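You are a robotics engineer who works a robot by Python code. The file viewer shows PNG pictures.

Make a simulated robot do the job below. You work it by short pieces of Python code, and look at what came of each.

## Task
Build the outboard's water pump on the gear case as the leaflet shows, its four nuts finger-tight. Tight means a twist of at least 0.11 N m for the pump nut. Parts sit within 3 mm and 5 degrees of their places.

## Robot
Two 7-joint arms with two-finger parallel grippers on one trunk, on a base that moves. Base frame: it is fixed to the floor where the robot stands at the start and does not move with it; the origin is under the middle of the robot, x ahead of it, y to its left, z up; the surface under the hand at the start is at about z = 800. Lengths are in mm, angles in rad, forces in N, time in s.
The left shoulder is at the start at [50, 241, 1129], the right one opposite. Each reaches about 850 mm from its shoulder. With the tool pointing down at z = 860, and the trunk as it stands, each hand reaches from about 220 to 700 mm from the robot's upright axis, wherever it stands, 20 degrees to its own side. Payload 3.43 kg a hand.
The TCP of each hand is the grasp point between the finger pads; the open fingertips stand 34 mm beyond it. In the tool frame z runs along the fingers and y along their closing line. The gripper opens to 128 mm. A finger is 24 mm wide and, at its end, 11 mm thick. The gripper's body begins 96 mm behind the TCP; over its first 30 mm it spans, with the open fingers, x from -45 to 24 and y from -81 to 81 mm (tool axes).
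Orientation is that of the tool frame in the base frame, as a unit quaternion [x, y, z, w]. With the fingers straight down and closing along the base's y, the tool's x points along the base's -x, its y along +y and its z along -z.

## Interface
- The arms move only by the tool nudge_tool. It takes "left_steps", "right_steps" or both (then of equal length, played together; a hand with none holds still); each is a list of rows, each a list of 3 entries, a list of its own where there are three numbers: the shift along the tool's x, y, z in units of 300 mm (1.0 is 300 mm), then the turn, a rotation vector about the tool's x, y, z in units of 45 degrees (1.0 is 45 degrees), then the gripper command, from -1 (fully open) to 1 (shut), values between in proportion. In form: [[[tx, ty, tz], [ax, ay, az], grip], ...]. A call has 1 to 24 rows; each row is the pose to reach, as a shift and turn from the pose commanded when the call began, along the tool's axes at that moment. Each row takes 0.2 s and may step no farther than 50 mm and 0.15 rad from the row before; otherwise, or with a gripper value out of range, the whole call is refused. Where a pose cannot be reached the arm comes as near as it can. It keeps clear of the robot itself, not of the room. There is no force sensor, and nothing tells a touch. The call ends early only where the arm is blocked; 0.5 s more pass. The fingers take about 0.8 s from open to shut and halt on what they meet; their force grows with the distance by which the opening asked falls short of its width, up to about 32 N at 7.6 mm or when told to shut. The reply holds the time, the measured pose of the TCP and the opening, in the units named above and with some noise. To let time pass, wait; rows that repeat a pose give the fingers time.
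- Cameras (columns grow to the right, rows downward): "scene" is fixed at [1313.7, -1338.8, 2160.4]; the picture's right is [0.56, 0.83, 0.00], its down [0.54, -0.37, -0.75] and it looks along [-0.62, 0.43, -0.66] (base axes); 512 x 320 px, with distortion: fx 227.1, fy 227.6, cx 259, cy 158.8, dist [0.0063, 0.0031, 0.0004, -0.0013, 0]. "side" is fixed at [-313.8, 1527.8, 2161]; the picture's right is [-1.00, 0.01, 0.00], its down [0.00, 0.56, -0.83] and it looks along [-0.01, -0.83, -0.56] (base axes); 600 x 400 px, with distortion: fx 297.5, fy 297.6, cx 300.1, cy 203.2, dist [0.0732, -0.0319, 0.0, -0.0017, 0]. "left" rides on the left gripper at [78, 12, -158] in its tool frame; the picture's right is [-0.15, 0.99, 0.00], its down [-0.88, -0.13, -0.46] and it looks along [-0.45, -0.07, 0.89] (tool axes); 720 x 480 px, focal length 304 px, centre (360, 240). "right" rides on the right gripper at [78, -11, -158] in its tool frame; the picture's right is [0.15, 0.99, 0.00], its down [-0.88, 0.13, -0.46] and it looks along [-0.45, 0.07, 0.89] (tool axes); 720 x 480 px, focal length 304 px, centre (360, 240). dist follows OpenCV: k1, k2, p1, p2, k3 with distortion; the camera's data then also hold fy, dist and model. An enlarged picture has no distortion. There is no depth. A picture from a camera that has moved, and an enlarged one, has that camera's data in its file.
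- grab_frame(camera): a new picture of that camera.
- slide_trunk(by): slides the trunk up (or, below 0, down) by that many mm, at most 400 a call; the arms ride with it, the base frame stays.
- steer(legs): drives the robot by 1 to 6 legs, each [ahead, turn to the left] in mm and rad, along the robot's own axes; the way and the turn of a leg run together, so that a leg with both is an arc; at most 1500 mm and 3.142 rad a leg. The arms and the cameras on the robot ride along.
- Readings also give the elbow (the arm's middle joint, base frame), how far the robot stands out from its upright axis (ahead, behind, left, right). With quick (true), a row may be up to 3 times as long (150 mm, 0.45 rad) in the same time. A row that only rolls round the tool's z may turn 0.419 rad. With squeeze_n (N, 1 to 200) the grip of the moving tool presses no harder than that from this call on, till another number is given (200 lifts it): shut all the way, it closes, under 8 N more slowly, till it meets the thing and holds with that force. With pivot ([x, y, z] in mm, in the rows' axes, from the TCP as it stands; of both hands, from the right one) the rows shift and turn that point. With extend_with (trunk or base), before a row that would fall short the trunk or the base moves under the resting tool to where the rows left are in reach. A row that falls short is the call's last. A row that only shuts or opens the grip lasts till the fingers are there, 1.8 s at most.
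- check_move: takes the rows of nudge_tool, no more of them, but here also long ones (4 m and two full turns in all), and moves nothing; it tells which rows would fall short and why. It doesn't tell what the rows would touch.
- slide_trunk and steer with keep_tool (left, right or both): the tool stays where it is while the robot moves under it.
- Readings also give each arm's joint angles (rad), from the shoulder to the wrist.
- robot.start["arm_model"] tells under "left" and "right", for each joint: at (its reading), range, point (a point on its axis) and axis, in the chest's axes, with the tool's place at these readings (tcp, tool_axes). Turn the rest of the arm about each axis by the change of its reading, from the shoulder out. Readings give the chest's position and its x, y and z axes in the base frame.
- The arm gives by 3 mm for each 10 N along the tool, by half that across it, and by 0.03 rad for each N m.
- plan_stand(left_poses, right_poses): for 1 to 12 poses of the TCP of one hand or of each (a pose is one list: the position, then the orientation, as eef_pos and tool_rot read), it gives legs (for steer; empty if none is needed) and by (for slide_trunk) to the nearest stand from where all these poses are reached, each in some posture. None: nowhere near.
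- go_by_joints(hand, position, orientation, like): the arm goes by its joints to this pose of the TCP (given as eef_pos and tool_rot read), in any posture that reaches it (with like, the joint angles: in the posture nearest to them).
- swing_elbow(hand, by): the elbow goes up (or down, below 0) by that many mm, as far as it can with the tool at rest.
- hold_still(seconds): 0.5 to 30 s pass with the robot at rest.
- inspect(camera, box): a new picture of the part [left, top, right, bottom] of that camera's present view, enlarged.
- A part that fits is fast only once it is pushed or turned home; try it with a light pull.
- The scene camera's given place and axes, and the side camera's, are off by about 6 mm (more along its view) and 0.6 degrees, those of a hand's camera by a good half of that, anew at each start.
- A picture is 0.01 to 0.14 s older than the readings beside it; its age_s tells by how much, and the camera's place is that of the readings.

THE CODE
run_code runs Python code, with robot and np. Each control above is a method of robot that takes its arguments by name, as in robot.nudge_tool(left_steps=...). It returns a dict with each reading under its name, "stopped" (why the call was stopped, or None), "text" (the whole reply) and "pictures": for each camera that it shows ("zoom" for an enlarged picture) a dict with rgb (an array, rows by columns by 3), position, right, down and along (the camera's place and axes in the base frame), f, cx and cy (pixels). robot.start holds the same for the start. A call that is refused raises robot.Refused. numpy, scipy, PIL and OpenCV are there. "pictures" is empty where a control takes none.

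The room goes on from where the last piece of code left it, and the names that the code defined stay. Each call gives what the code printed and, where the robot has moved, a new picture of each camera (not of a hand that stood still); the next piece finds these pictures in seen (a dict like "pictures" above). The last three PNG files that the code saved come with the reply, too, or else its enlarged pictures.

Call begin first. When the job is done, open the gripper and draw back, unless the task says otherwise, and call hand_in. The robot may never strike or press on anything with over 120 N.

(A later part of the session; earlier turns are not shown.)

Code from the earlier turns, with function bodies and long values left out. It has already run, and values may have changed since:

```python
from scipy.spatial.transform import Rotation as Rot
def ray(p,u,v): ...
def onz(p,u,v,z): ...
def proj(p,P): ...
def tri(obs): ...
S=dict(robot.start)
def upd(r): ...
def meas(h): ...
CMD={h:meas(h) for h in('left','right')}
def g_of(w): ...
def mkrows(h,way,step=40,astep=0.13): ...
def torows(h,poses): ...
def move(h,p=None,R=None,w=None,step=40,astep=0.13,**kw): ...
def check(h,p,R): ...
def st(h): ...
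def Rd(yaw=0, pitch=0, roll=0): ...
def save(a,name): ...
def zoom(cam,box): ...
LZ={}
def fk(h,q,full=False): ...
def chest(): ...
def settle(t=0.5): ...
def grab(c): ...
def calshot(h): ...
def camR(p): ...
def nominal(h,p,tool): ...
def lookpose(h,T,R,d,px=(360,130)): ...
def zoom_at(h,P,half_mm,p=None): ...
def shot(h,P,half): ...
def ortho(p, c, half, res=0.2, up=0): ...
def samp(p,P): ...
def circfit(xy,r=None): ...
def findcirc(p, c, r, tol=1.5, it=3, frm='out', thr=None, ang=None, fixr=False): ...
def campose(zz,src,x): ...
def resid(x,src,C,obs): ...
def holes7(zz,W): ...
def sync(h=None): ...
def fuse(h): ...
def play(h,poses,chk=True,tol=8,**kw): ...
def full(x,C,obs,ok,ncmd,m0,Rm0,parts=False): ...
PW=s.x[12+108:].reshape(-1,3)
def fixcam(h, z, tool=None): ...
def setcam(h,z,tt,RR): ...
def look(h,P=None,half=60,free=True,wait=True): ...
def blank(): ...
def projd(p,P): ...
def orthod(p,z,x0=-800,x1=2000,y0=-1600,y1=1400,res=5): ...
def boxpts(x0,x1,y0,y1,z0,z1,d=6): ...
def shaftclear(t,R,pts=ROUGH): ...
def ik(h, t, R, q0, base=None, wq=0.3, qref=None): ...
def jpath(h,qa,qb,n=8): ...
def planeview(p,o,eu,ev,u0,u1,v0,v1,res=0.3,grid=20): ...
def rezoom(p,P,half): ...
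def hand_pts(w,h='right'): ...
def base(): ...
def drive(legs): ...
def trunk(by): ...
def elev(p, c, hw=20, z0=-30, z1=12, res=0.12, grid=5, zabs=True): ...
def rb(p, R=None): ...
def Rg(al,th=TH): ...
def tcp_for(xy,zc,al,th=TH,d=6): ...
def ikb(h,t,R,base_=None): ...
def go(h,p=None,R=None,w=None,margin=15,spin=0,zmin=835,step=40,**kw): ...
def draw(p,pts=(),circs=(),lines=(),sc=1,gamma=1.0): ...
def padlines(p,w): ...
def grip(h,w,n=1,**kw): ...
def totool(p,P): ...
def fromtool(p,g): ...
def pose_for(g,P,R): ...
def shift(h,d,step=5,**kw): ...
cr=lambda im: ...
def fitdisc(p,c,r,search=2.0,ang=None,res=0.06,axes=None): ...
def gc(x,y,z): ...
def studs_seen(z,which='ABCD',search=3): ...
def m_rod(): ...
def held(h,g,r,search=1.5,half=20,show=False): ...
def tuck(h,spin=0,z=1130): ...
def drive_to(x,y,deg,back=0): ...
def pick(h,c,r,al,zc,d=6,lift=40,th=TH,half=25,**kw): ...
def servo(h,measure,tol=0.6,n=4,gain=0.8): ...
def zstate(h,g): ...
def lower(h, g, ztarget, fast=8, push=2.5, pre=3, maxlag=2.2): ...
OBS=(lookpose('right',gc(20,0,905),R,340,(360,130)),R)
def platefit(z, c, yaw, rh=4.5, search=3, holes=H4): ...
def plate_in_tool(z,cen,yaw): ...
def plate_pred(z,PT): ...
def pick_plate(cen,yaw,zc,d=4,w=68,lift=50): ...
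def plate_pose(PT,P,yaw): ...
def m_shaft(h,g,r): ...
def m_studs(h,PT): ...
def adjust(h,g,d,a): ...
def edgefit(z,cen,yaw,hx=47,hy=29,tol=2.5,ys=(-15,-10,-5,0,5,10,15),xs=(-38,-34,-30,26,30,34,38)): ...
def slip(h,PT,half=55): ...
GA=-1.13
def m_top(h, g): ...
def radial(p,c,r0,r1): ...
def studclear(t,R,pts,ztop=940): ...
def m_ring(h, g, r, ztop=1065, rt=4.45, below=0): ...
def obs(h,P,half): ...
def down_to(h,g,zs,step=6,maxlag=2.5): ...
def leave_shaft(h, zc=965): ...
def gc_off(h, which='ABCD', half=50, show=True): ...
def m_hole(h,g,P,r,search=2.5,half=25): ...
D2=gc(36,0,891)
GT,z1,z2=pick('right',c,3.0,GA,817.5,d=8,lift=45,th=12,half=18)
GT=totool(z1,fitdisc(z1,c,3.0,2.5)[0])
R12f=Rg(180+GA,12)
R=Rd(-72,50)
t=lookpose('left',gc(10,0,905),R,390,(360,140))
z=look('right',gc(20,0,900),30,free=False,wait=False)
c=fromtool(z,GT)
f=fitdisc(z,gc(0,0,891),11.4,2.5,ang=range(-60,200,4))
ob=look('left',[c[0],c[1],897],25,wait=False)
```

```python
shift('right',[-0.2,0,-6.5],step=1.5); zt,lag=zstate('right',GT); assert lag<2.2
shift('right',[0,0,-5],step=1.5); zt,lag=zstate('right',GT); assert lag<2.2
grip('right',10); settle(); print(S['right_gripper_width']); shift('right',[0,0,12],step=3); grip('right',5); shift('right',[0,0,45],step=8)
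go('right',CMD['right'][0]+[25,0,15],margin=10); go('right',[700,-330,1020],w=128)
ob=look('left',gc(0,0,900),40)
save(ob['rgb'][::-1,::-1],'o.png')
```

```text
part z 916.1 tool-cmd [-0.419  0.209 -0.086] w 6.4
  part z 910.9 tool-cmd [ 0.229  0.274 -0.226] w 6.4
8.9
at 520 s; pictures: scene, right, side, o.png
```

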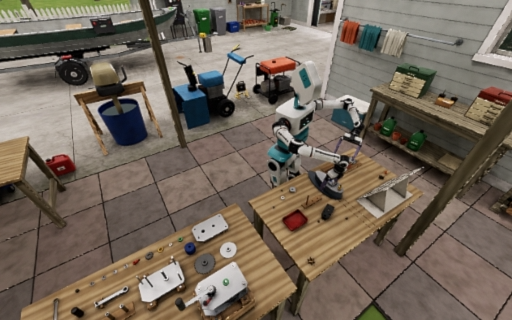

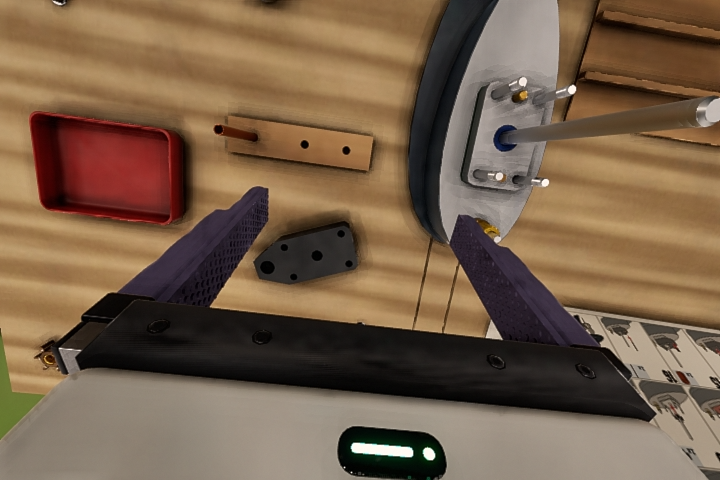

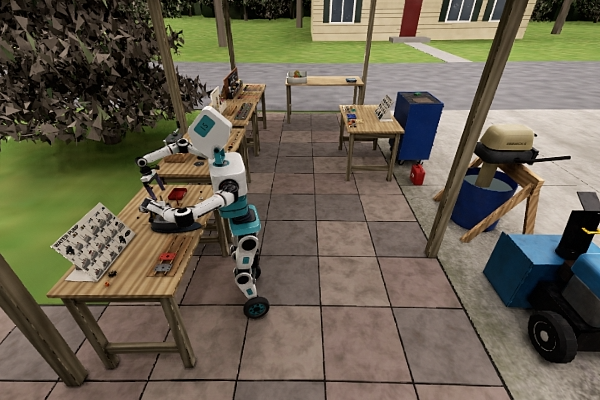

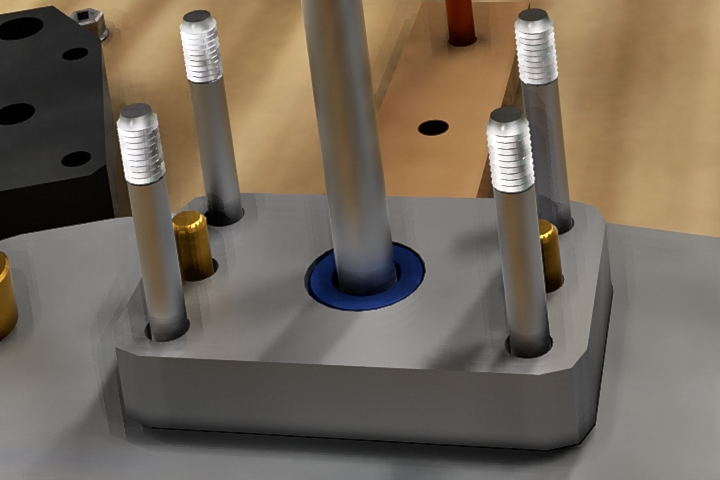

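```python
go('right',[660,-400,1030],Rd(20,5)); OBS=(OBS[0]+[0,-60,10],OBS[1]); go('right',*OBS)
go('left',[520,20,1040],Rd(-110,10)); go('left',[490,120,980],Rd(-160,-15)); go('left',*tcp_for((505,130),880,0),w=70)
z=look('left',[505,130,818.5],65); f=fitdisc(z,[505,130,818.5],8.3,9,res=0.12); print(f,radial(z,f[0],5,11)); cen,yaw,n,res=platefit(z,f[0],0); print(cen,yaw,n,res,edgefit(z,cen,yaw))
Z=Rot.from_euler('z',yaw,degrees=True)
save(planeview(z,cen,Z.apply([0,-1.,0]),Z.apply([-1.,0,0]),-70,70,-55,55,0.25,10),'o.png')
```

```text
(array([512.2, 128.8, 818.5]), 9.7, 26.9) [(5.3, 6), (5.6, 6), (5.8, 7), (6.0, 6), (6.2, 6), (6.35, 5), (6.5, 5), (6.7, 5), (7.1, 6), (7.25, 5), (7.35, 6), (8.65, 87), (8.75, 81), (8.9, 80)]
[512.372 129.067 818.238] -1.0216074560524853 4 0.01 {'f': np.float64(0.05), 'b': np.float64(-0.0), 'l': np.float64(-0.0), 'r': np.float64(-0.0), 'dz_len': np.float64(0.14), 'dz_wid': np.float64(-0.0)}
at 529 s; pictures: scene, right, left, side, o.png
```

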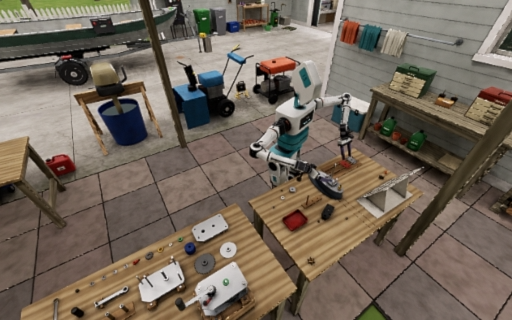

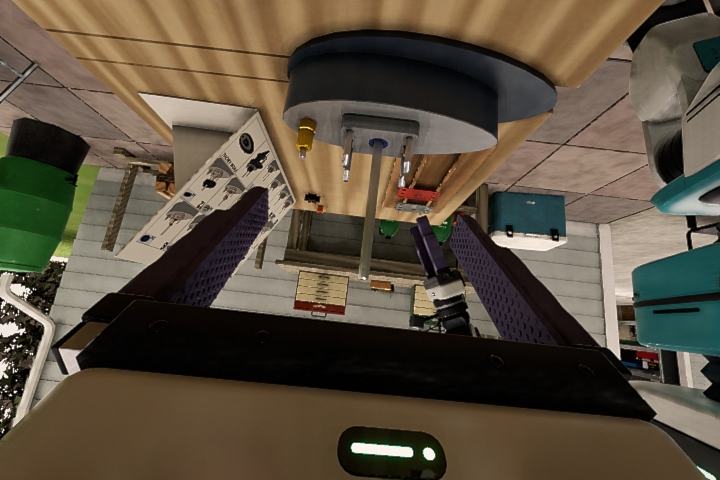

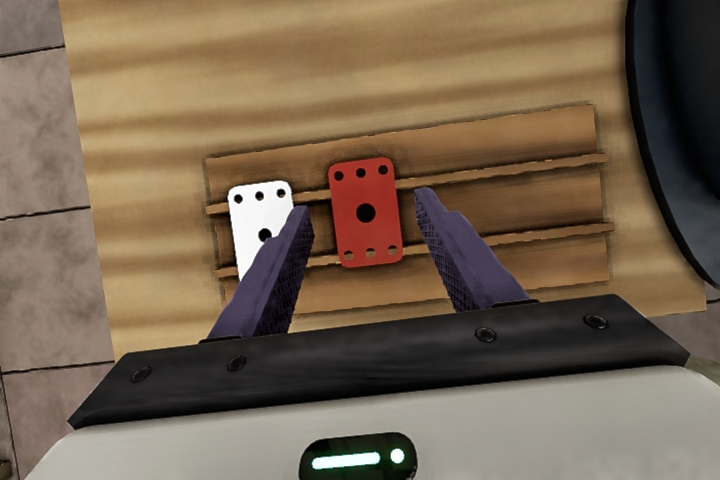

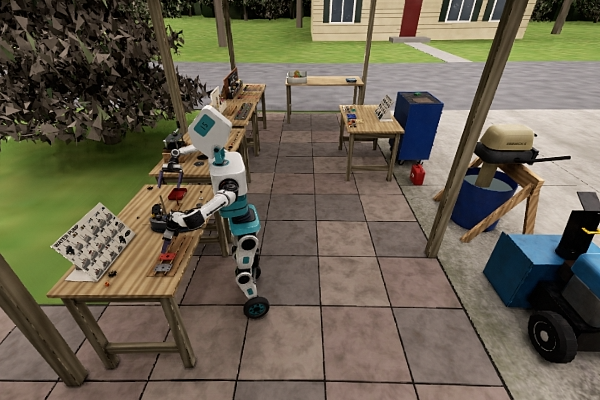

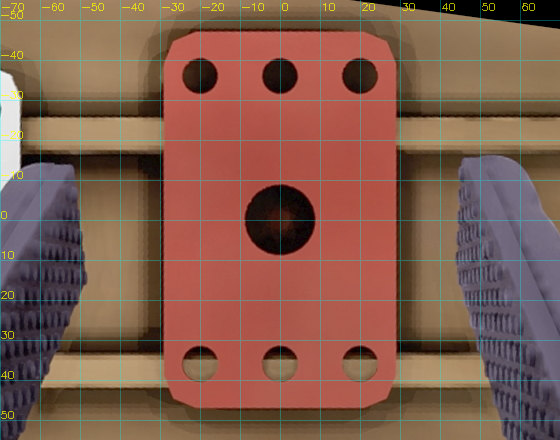

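```python
PT,z2=pick_plate(cen,yaw,810.3,d=5.5,w=68,lift=8)
for i in range(3):
    settle(2.0); z,e=slip('left',PT)
save(z['rgb'][::2,::2],'o.png')
```

```text
before [512.658 128.669 818.609] -1.0710673650256777 4 0.01
left t 532.7 pos [502.4 128.7 846.4] err [-1.266 -0.137  0.214] rot err deg [-0.276 -0.179  0.189] w 67.9 q [1.564, 0.862, -2.166, 1.976, 0.827, -0.796, -1.955]
gripped 57.4 [512.224 128.863 818.637] -1.0263697982343938 4 0.02
lifted 57.4 [513.454 128.855 826.075] -1.069325639011487 4 0.02 in tool [-2.977 -0.13  29.181] moved [-0.041 -0.001  0.165]
  slip {'f': 0.05, 'b': 0.05, 'l': 0.05, 'r': 0.05, 'dz_len': 0.21, 'dz_wid': 0.35} w 57.4
  slip {'f': 0.05, 'b': 0.05, 'l': 0.05, 'r': 0.05, 'dz_len': 0.21, 'dz_wid': 0.35} w 57.4
  slip {'f': 0.05, 'b': 0.05, 'l': 0.05, 'r': 0.05, 'dz_len': 0.21, 'dz_wid': 0.35} w 57.4
at 543 s; pictures: scene, left, side, o.png
```

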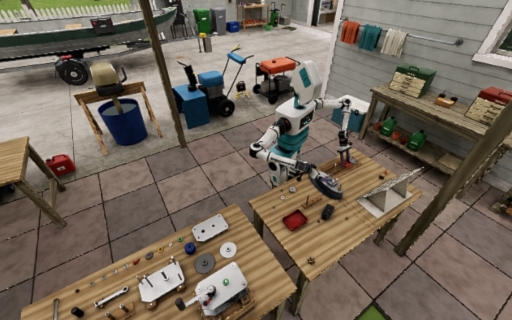

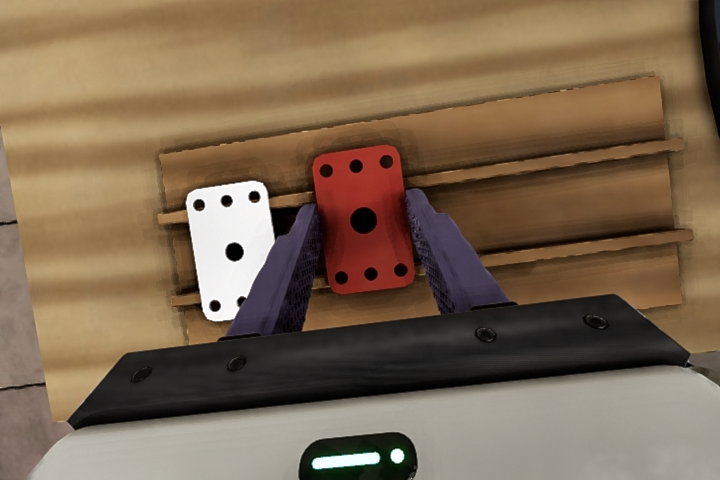

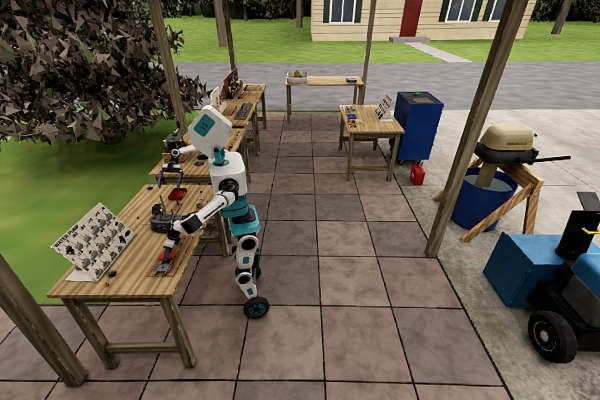

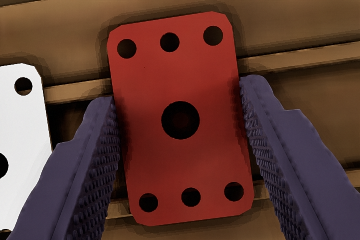

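```python
def reslip(h,PT):
    z,e=slip(h,PT); cen,yaw=plate_pred(z,PT)
    assert abs(e['dz_len'])<3.5 and abs(e['f']-e['b'])<1.5, 'the plate moved in the grip'
    if abs(e['dz_len'])>0.8: PT=plate_in_tool(z,cen+[0,0,e['dz_len']],yaw)
    return PT
for P in([515,110,880],[535,20,990],[575,-90,1090],gc(-0.4,-0.1,1090)):
    go('left',*plate_pose(PT,P,GA),step=12,zmin=815); PT=reslip('left',PT)
go('left',*plate_pose(PT,gc(-0.4,-0.1,1072),GA),margin=5,step=6)
z=servo('left',m_ring('left',PT[0],8.65),tol=0.9)
shift('left',[0,0,-20],step=4); zt,lag=zstate('left',PT[0]); assert lag<2.5
shift('left',[0,0,945-fromtool({'tool':CMD['left']},PT[0])[2]],step=8); PT=reslip('left',PT)
for i in range(4):
    d,a,z=m_studs('left',PT)
    if np.linalg.norm(d[:2])<0.5 and abs(a)<0.35: break
    adjust('left',PT[0],0.7*d,0.7*a)
save(np.hstack([draw(z,circs=z['circs'],gamma=0.7)[:,120:600],obs('right',gc(0,0,935),55)]),'o.png')
```

```text
slip {'f': -0.05, 'b': -0.0, 'l': 0.05, 'r': 0.05, 'dz_len': -0.11, 'dz_wid': 0.35} w 57.4
  slip {'f': -0.0, 'b': -0.0, 'l': -0.0, 'r': -0.05, 'dz_len': -0.0, 'dz_wid': -0.17} w 57.4
  slip {'f': -0.0, 'b': -0.0, 'l': -0.0, 'r': -0.0, 'dz_len': -0.0, 'dz_wid': -0.0} w 57.4
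  slip {'f': -0.05, 'b': -0.05, 'l': -0.05, 'r': -0.0, 'dz_len': -0.21, 'dz_wid': -0.17} w 57.4
  part [ 618.309 -196.389 1071.453] ring fit [-0.18  0.24] (11.4, 2.7) target (array([ 618.729, -195.969, 1065.   ]), 9.4, 3.8)
  off [ 0.42   0.42  -6.453]
  part z 1051.5 tool-cmd [ 1.21  -0.452 -0.307] w 57.4
  slip {'f': -0.05, 'b': -0.05, 'l': -0.05, 'r': -0.05, 'dz_len': -0.21, 'dz_wid': -0.35} w 57.4
  plate [ 619.369 -195.76   944.673] -0.99 studs-holes [[-0.7, 0.1], [-0.4, 0.0], [-0.4, 0.1], [-0.3, 0.0]] holes vs grip [[-0.2, -0.1], [-0.2, 0.1], [0.1, -0.1], [0.1, 0.1]] off [-0.435  0.03  -4.673] turn 0.05 scale 0.9981 stud centre [ 618.934 -195.73   940.   ]
at 562 s; pictures: scene, left, side, o.png
```

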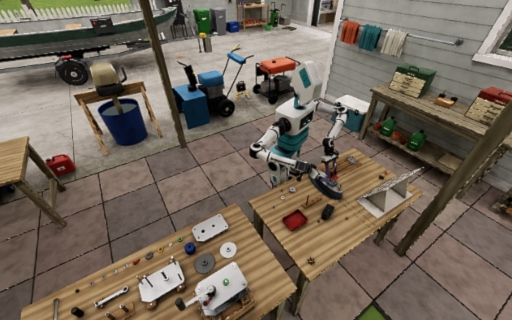

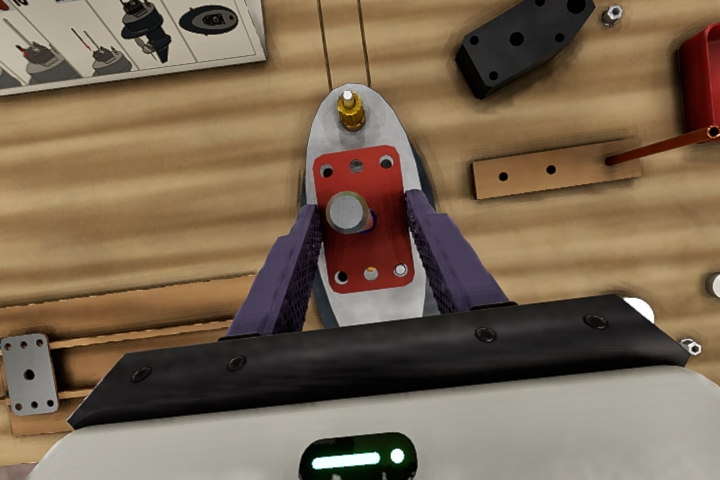

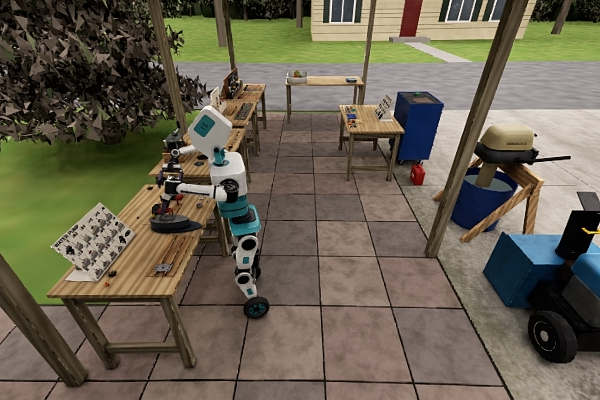

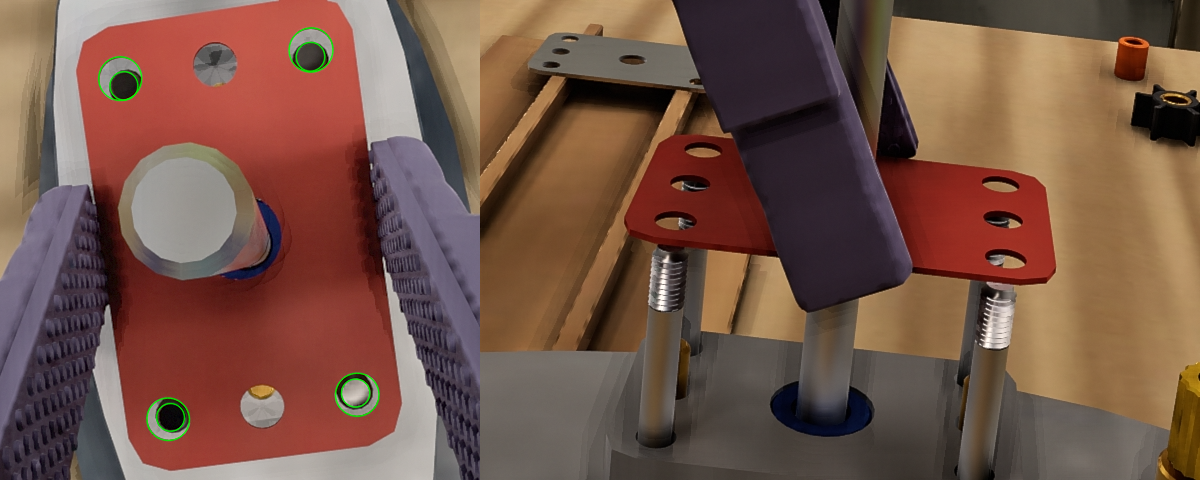

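```python
shift('left',[-0.3,0,-9],step=2); zt,lag=zstate('left',PT[0]); assert lag<2.2
down_to('left',PT[0],[908],step=4); down_to('left',PT[0],[900.8],step=1.5)
a=obs('right',gc(0,-29,895),45)
grip('left',70); settle(); shift('left',[0,0,15],step=5); settle()
save(np.hstack([a,obs('right',gc(0,-29,895),45)]),'o.png')
```

```text
part z 935.5 tool-cmd [-0.353 -1.134 -0.309] w 57.4
  part z 908.0 tool-cmd [ 0.292 -0.514 -0.032] w 57.4
  part z 901.7 tool-cmd [-0.344  1.641  0.875] w 57.4
at 571 s; pictures: scene, left, side, o.png
```

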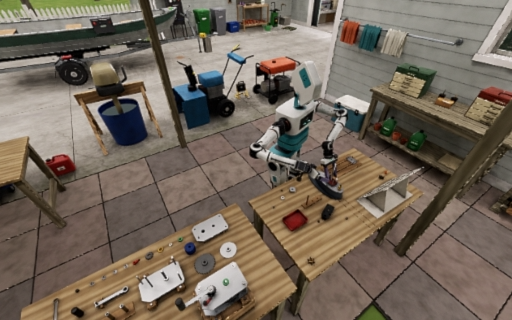

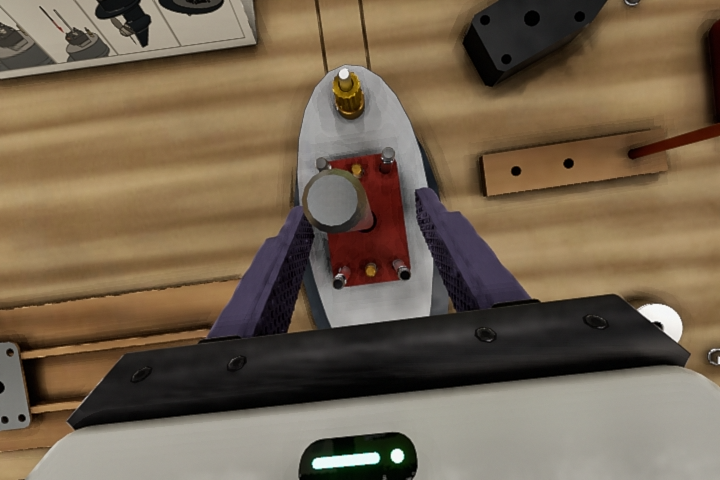

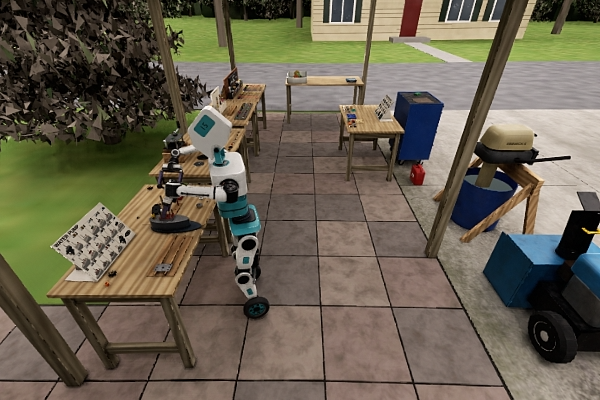

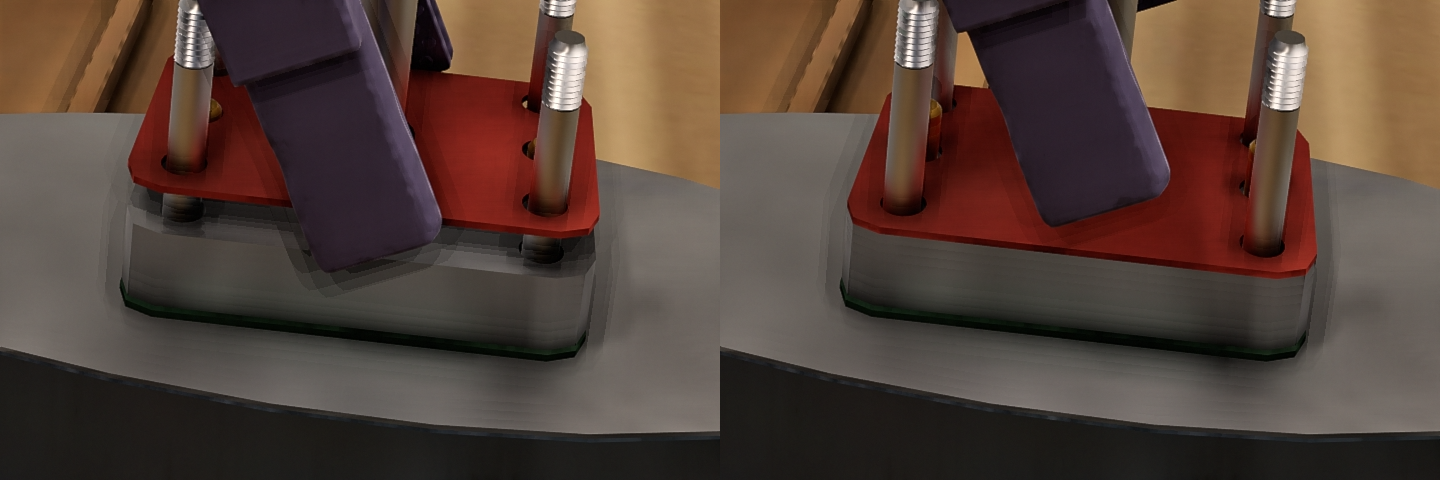

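```python
leave_shaft('left'); go('left',CMD['left'][0]+[-40,0,0],margin=10); go('left',[500,100,980]); go('left',*tcp_for(PW[0],880,-1,d=5.5),w=70)
z=look('left',PW[0],60); cen,yaw,n,res=platefit(z,PW[0],-1); print(cen,yaw,n,res)
PT,z2=pick_plate(cen,yaw,811,d=5.5,w=70,lift=10); PT=reslip('left',PT)
for P in([515,190,880],[535,40,990],[575,-90,1090],gc(-0.3,0,1090)):
    go('left',*plate_pose(PT,P,GA),step=12,zmin=815); PT=reslip('left',PT)
go('left',*plate_pose(PT,gc(-0.3,0,1073),GA),margin=5,step=6)
z=servo('left',m_ring('left',PT[0],6.87),tol=0.6)
shift('left',[0,0,-20],step=3); zt,lag=zstate('left',PT[0]); assert lag<2.5
shift('left',[0,0,946-fromtool({'tool':CMD['left']},PT[0])[2]],step=8); PT=reslip('left',PT)
for i in range(4):
    d,a,z=m_studs('left',PT)
    if np.linalg.norm(d[:2])<0.5 and abs(a)<0.35: break
    adjust('left',PT[0],0.7*d,0.7*a)
save(np.hstack([draw(z,circs=z['circs'],gamma=0.7)[:,120:600],obs('right',gc(0,0,935),55)]),'o.png')
```

```text
[505.809 222.334 817.219] -0.9958020989264748 4 0.01
before [505.014 221.805 818.047] -0.9575085484527999 4 0.01
left t 580.7 pos [496.2 223.8 847.6] err [0.178 1.845 0.714] rot err deg [ 0.225  0.152 -0.05 ] w 70.2 q [1.621, 1.059, -2.199, 1.868, 1.04, -0.663, -2.347]
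gripped 57.4 [504.992 223.21  818.644] -0.9517594590670384 4 0.02
lifted 57.4 [505.568 222.38  828.515] -0.8959758494016684 4 0.03 in tool [-4.367 -0.121 30.091] moved [ 0.025 -0.004  0.028]
  slip {'f': 0.05, 'b': 0.1, 'l': 0.1, 'r': 0.05, 'dz_len': 0.32, 'dz_wid': 0.52} w 57.4
  slip {'f': 0.05, 'b': 0.1, 'l': 0.1, 'r': 0.05, 'dz_len': 0.32, 'dz_wid': 0.52} w 57.4
  slip {'f': -0.05, 'b': 0.1, 'l': 0.05, 'r': -0.0, 'dz_len': 0.11, 'dz_wid': 0.17} w 57.4
  slip {'f': -0.0, 'b': 0.1, 'l': 0.05, 'r': 0.05, 'dz_len': 0.22, 'dz_wid': 0.35} w 57.4
  slip {'f': 0.05, 'b': 0.05, 'l': -0.0, 'r': 0.05, 'dz_len': 0.22, 'dz_wid': 0.17} w 57.4
  part [ 618.822 -196.238 1072.807] ring fit [-0.06 -0.06] (12.3, 2.8) target (array([ 618.642, -195.938, 1065.   ]), 9.6, 2.7)
  off [-0.18   0.3   -7.807]
  part z 1053.0 tool-cmd [-0.797 -0.064  0.045] w 57.4
  slip {'f': 0.05, 'b': 0.05, 'l': 0.05, 'r': -0.0, 'dz_len': 0.22, 'dz_wid': 0.17} w 57.4
  plate [ 618.561 -195.909  946.53 ] -1.43 studs-holes [[-0.3, 1.0], [-0.3, 0.1], [0.2, -0.1], [0.8, 0.2]] holes vs grip [[0.1, 0.1], [0.1, 0.0], [-0.1, 0.1], [0.0, 0.0]] off [ 0.09  0.3  -6.53] turn 0.39 scale 0.9933 stud centre [ 618.651 -195.609  940.   ]
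  plate [ 618.693 -195.661  946.417] -0.86 studs-holes [[-0.4, 0.7], [-0.4, -0.4], [0.5, 0.5], [0.4, 0.5]] holes vs grip [[0.1, 0.1], [0.1, 0.0], [-0.2, 0.0], [-0.1, 0.0]] off [ 0.015  0.315 -6.417] turn -0.27 scale 0.9948 stud centre [ 618.708 -195.346  940.   ]
at 606 s; pictures: scene, left, side, o.png
```

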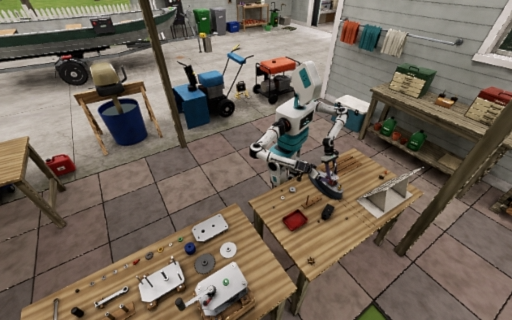

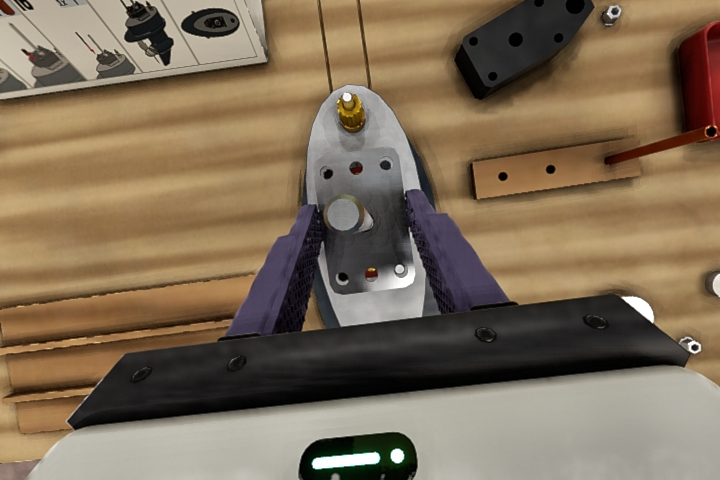

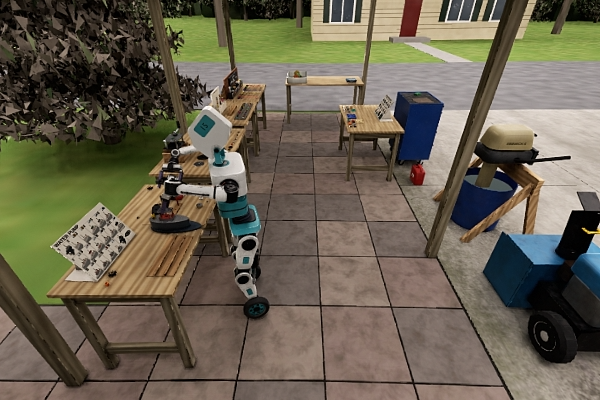

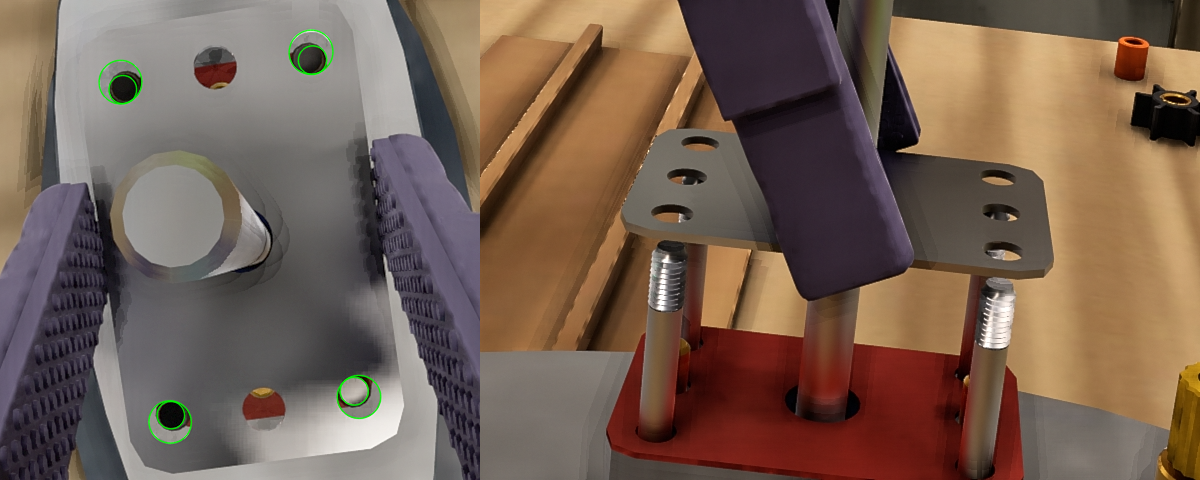

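```python
shift('left',[0,0.2,-11],step=2); zt,lag=zstate('left',PT[0]); assert lag<2.2
down_to('left',PT[0],[909],step=4); down_to('left',PT[0],[900.8],step=1.5)
a=obs('right',gc(0,-29,895),45)
grip('left',70); settle(); shift('left',[0,0,15],step=5); leave_shaft('left'); settle()
save(np.hstack([a,obs('right',gc(0,-29,895),45)]),'o.png')
for al in(0,15,30):
    for n,c in(('imp',(788,257)),('grom',(776,336))): print(n,al,ikb('left',*tcp_for(c,803,al)),ikb('left',*tcp_for(c,803,al),(110,-200,0,1194)))
```

```text
part z 936.0 tool-cmd [ 0.362 -0.542  0.659] w 57.4
  part z 908.3 tool-cmd [ 0.643  0.712 -0.671] w 57.4
  part z 900.2 tool-cmd [-0.802  0.258 -0.633] w 57.4
imp 0 [] [array([ 1.64,  0.63, -2.54,  0.78,  2.44, -0.59,  2.97])]
grom 0 [] [array([ 1.31,  0.74, -1.63,  0.46,  1.85, -0.88,  2.78])]
imp 15 [] [array([ 1.4 ,  0.74, -1.79,  0.84,  1.5 , -0.83, -2.68])]
grom 15 [] []
imp 30 [] [array([ 1.42,  0.68, -1.83,  0.82,  1.39, -0.9 , -2.32])]
grom 30 [] [array([ 1.37,  0.73, -1.77,  0.64,  1.52, -0.87, -2.6 ])]
at 618 s; pictures: scene, left, side, o.png
```

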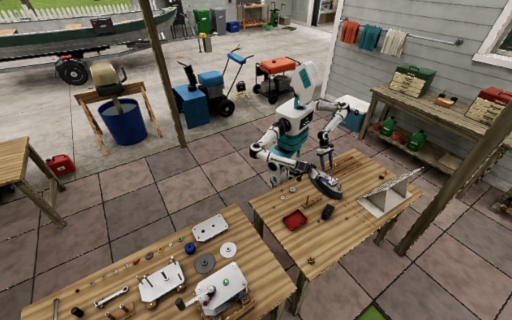

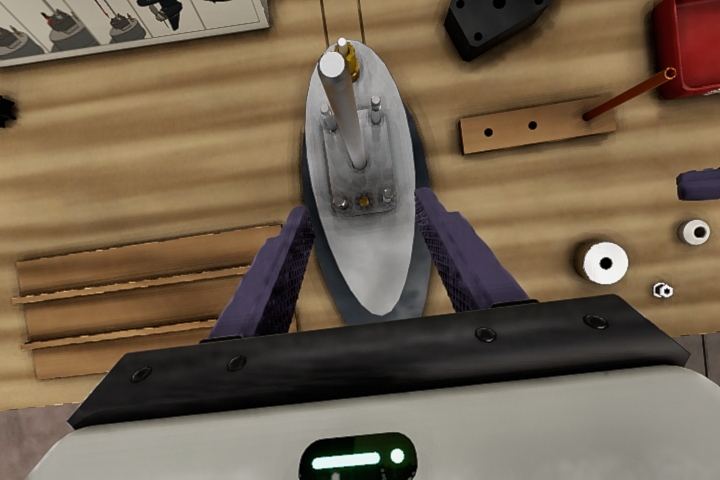

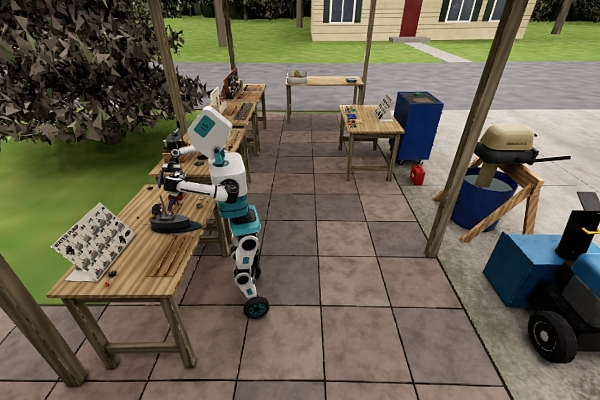

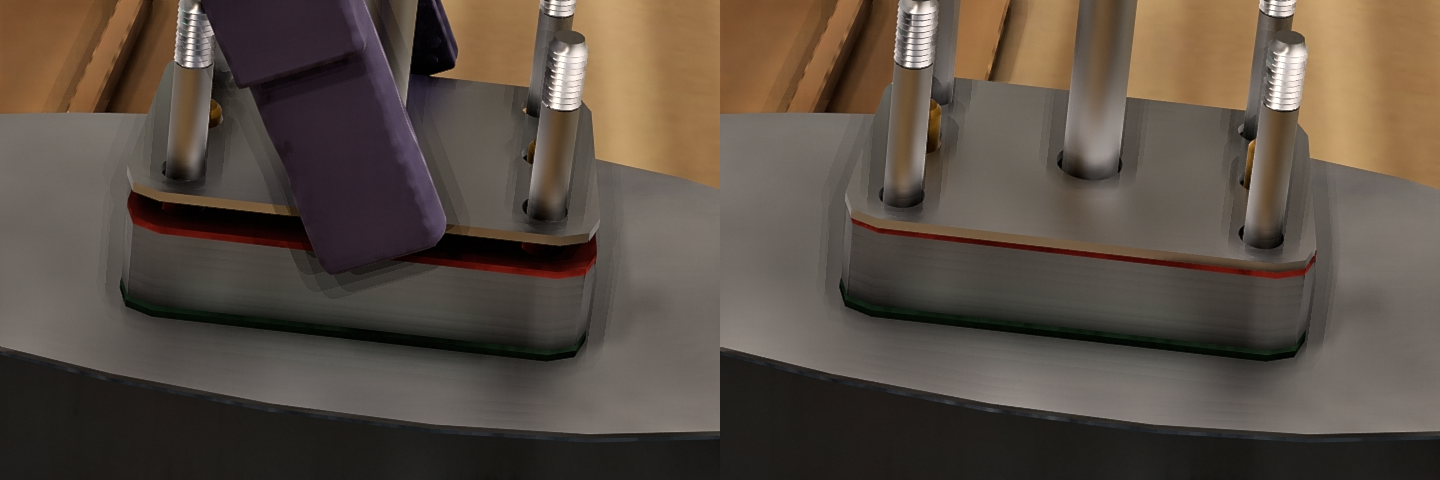

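```python
go('left',CMD['left'][0]+[-40,0,0],margin=10); go('left',[520,150,1020],w=60)
go('right',CMD['right'][0]+[-30,-10,20])
drive([[0,np.radians(-3)-base()[2]]])
c=np.array([788,257,818.]); go('left',[700,240,940],Rg(20,25)); i1=look('left',c,35); go('left',*tcp_for(c,870,20,d=9))
z=look('left',c,32); f=fitdisc(z,c,7.2,6,res=0.1); print(f,radial(z,f[0],4,25)); g=fitdisc(i1,f[0],7.2,5,res=0.1); print(tri([(z,*proj(z,f[0])),(i1,*proj(i1,g[0]))]))
save(np.hstack([planeview(z,f[0],np.array([0,-1.,0]),np.array([-1.,0,0]),-28,28,-28,28,0.117,5)[:478],draw(i1,gamma=0.5)[:478,120:600]]),'o.png')
```

```text
base [ 108.8   -200.5     -0.057] {} out [530.0, 280.0, 557.0, 608.0]
(array([784.4, 260.1, 818. ]), 13.7, 11.3) [(4.1, 10), (4.6, 12), (4.7, 13), (4.85, 14), (5.5, 16), (5.75, 13), (6.1, 19), (6.4, 23), (6.55, 22), (6.7, 22), (7.0, 68), (7.15, 82), (7.25, 79), (7.55, 58), (7.65, 65), (7.95, 49), (8.05, 39), (8.5, 14), (8.65, 13), (11.5, 4), (11.6, 5), (11.7, 9), (11.85, 6), (12.0, 6), (12.1, 5), (12.2, 7), (12.5, 11), (12.65, 12), (12.9, 7), (13.2, 8), (13.45, 5), (13.65, 4), (14.0, 4), (14.1, 4), (14.4, 4), (14.5, 4), (14.65, 5), (15.05, 5), (15.25, 5), (15.4, 4), (15.65, 4), (15.85, 5), (16.15, 4), (16.3, 4), (16.5, 5), (16.7, 4), (16.8, 4), (17.25, 4), (17.55, 4), (17.65, 4), (17.75, 4), (17.85, 4), (18.2, 4), (18.35, 4), (18.8, 5), (18.95, 4), (19.55, 4), (19.75, 4), (20.4, 4)]
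(array([784.451, 259.675, 818.371]), [0.41, 0.41])
at 628 s; pictures: scene, right, left, side, o.png
```

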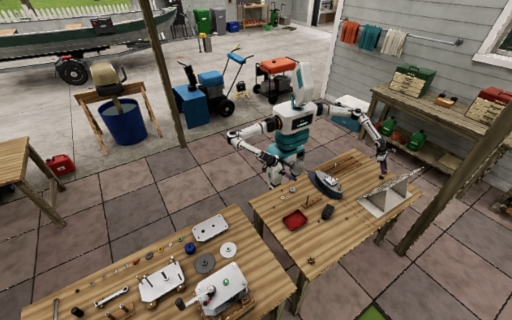

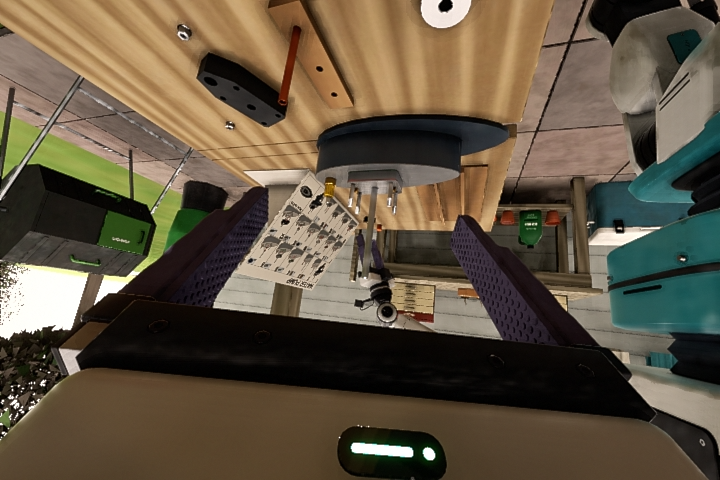

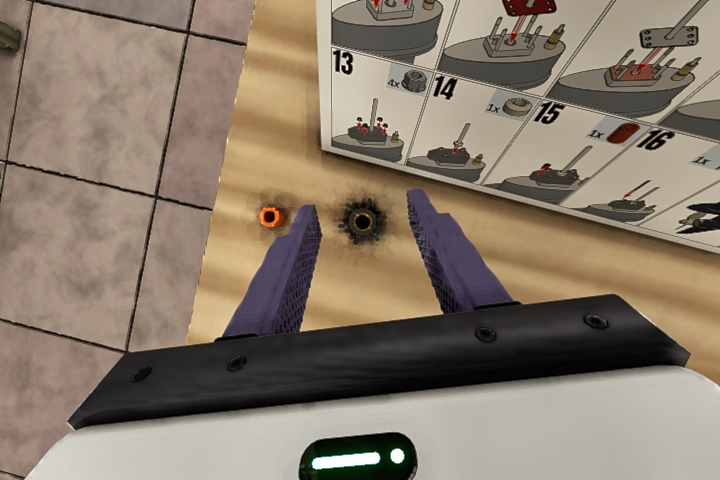

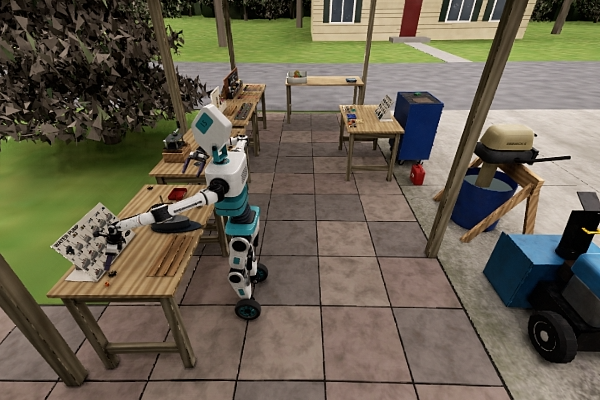

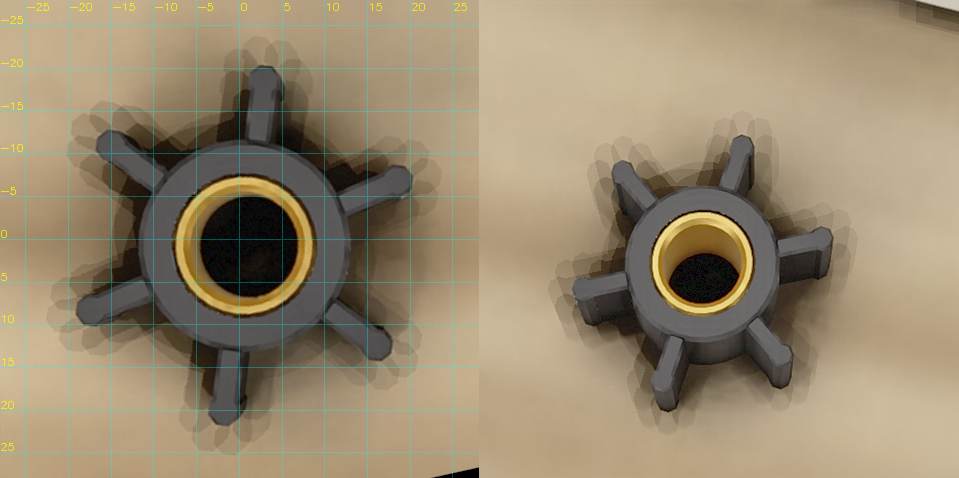

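```python
LO=np.array([849,305,800.]); eu=np.array([820,-109,800.])-LO; eu/=np.linalg.norm(eu); ev=LO-np.array([996,295,1057.]); ev-=eu*(ev@eu); ev/=np.linalg.norm(ev)
a=planeview(LZ['e'],LO,eu,ev,205,275,-185,-95,0.12,1000); b=planeview(LZ['f'],LO,eu,ev,272,342,-185,-95,0.12,1000)
save(np.hstack([a,b]),'o2.png')
c=np.array([783.7,259.4,818]); go('left',*tcp_for(c,870,53.2,d=8),w=50); go('left',*tcp_for(c,826,53.2,d=8),zmin=820,step=15)
z=look('left',c,28); f=fitdisc(z,c,8.2,2); print(f,radial(z,f[0],5,10)); c=f[0]
GT,z1,z2=pick('left',c,8.2,53.2,803.5,d=8,lift=15,half=28)
save(np.hstack([draw(z1,gamma=0.6)[:,120:600],draw(z2,circs=[(fromtool(z2,GT),8.2)],gamma=0.6)[:,120:600]]),'o.png')
```

```text
(array([784.36, 258.56, 818.  ]), 17.2, 3.0) [(5.55, 27), (5.75, 25), (6.1, 35), (6.2, 33), (6.5, 20), (6.7, 25), (6.95, 24), (7.25, 28), (7.4, 17), (7.5, 23), (7.85, 90), (8.15, 104)]
left t 632.9 pos [777.2 249.9 839.7] err [-0.275  0.543  0.314] rot err deg [-0.187  0.099  0.08 ] w 49.5 q [1.421, 0.579, -2.086, 0.668, 1.525, -0.922, -1.883]
gripped w 36.4 (array([783.64, 258.62, 818.  ]), 17.4, 3.2) in tool [ 0.411  0.177 24.338]
lifted w 36.4 (17.4, 3.0) moved [ 0.317 -0.335  0.146]
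at 636 s; pictures: scene, left, side, o2.png, o.png
```

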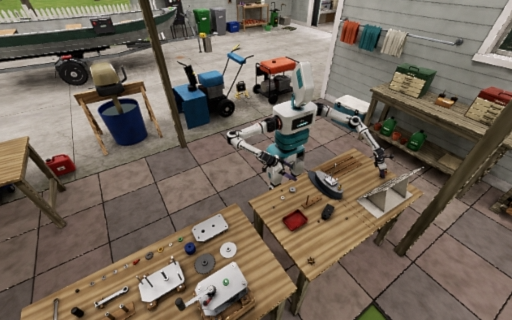

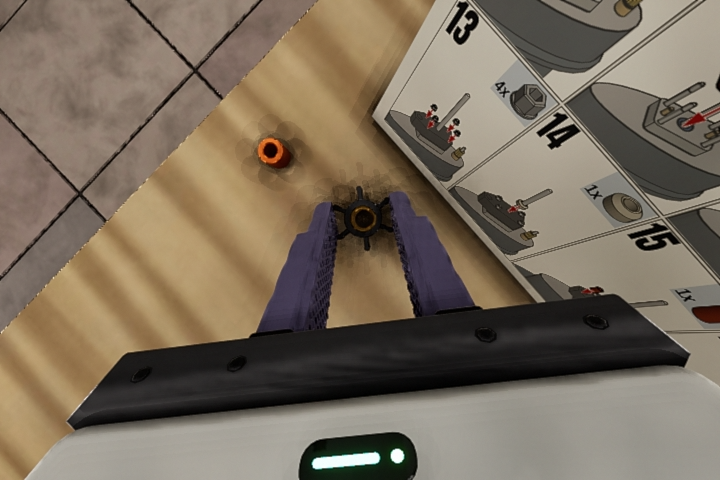

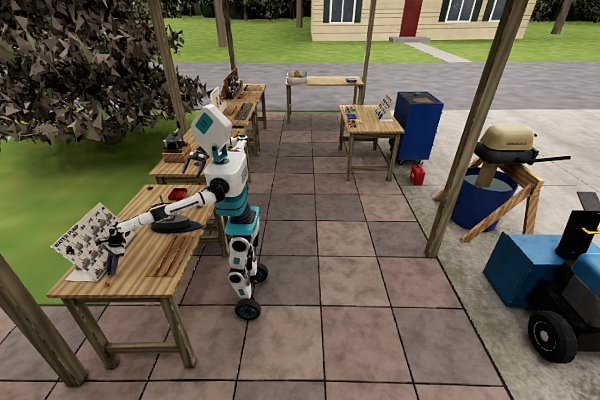

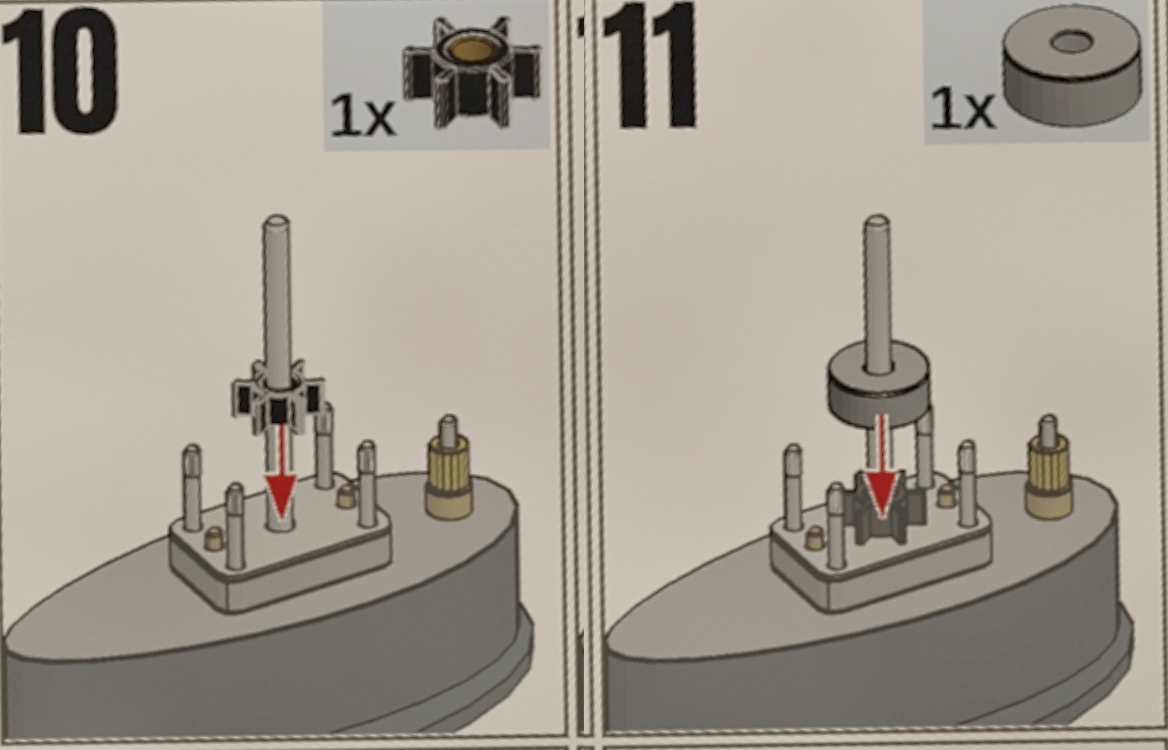

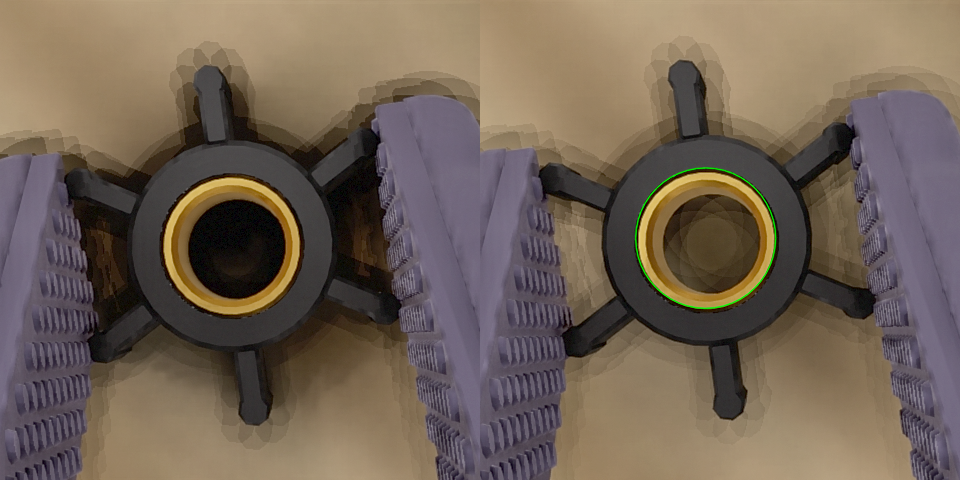

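```python
shift('left',[0,0,-14.5],step=4); zstate('left',GT); grip('left',54); shift('left',[0,0,26],step=8)
c=np.array([783.7,258.8,818]); go('left',*tcp_for(c,828,23.2,d=6),zmin=820,step=15)
z=look('left',c,28); f=fitdisc(z,c,8.15,2); c=f[0]
tips=[fitdisc(z,c+19*np.array([np.cos(a),np.sin(a),0]),2.0,1.5)[0]-c for a in np.radians(-6.8+60*np.arange(6))]; va=np.array([(np.degrees(np.arctan2(t[1],t[0]))+30)%60-30 for t in tips]); print(c,va); al=np.median(va)+30
GT,z1,z2=pick('left',c,8.15,al,803.5,d=6,lift=20,half=28); GT[1]=-0.12
save(np.hstack([draw(z1,gamma=0.6)[:,120:600],draw(z2,circs=[(fromtool(z2,GT),8.15)],gamma=0.6)[:,120:600]]),'o.png')
```

```text
part z 818.2 tool-cmd [ 0.683  1.208 -0.145] w 36.4
[783.46 258.86 818.  ] [-6.829 -7.334 -7.481 -7.137 -6.692 -6.518]
left t 642.9 pos [774.1 255.  838.3] err [-0.622 -0.148 -1.086] rot err deg [0.278 0.189 0.09 ] w 53.6 q [1.459, 0.759, -2.101, 0.869, 1.604, -0.703, -2.431]
gripped w 41.4 (array([784.54, 258.86, 818.  ]), 17.5, 3.3) in tool [ 0.334  0.174 23.335]
lifted w 41.4 (17.3, 3.1) moved [-0.1   -0.047 -0.046]
at 646 s; pictures: scene, left, side, o.png
```

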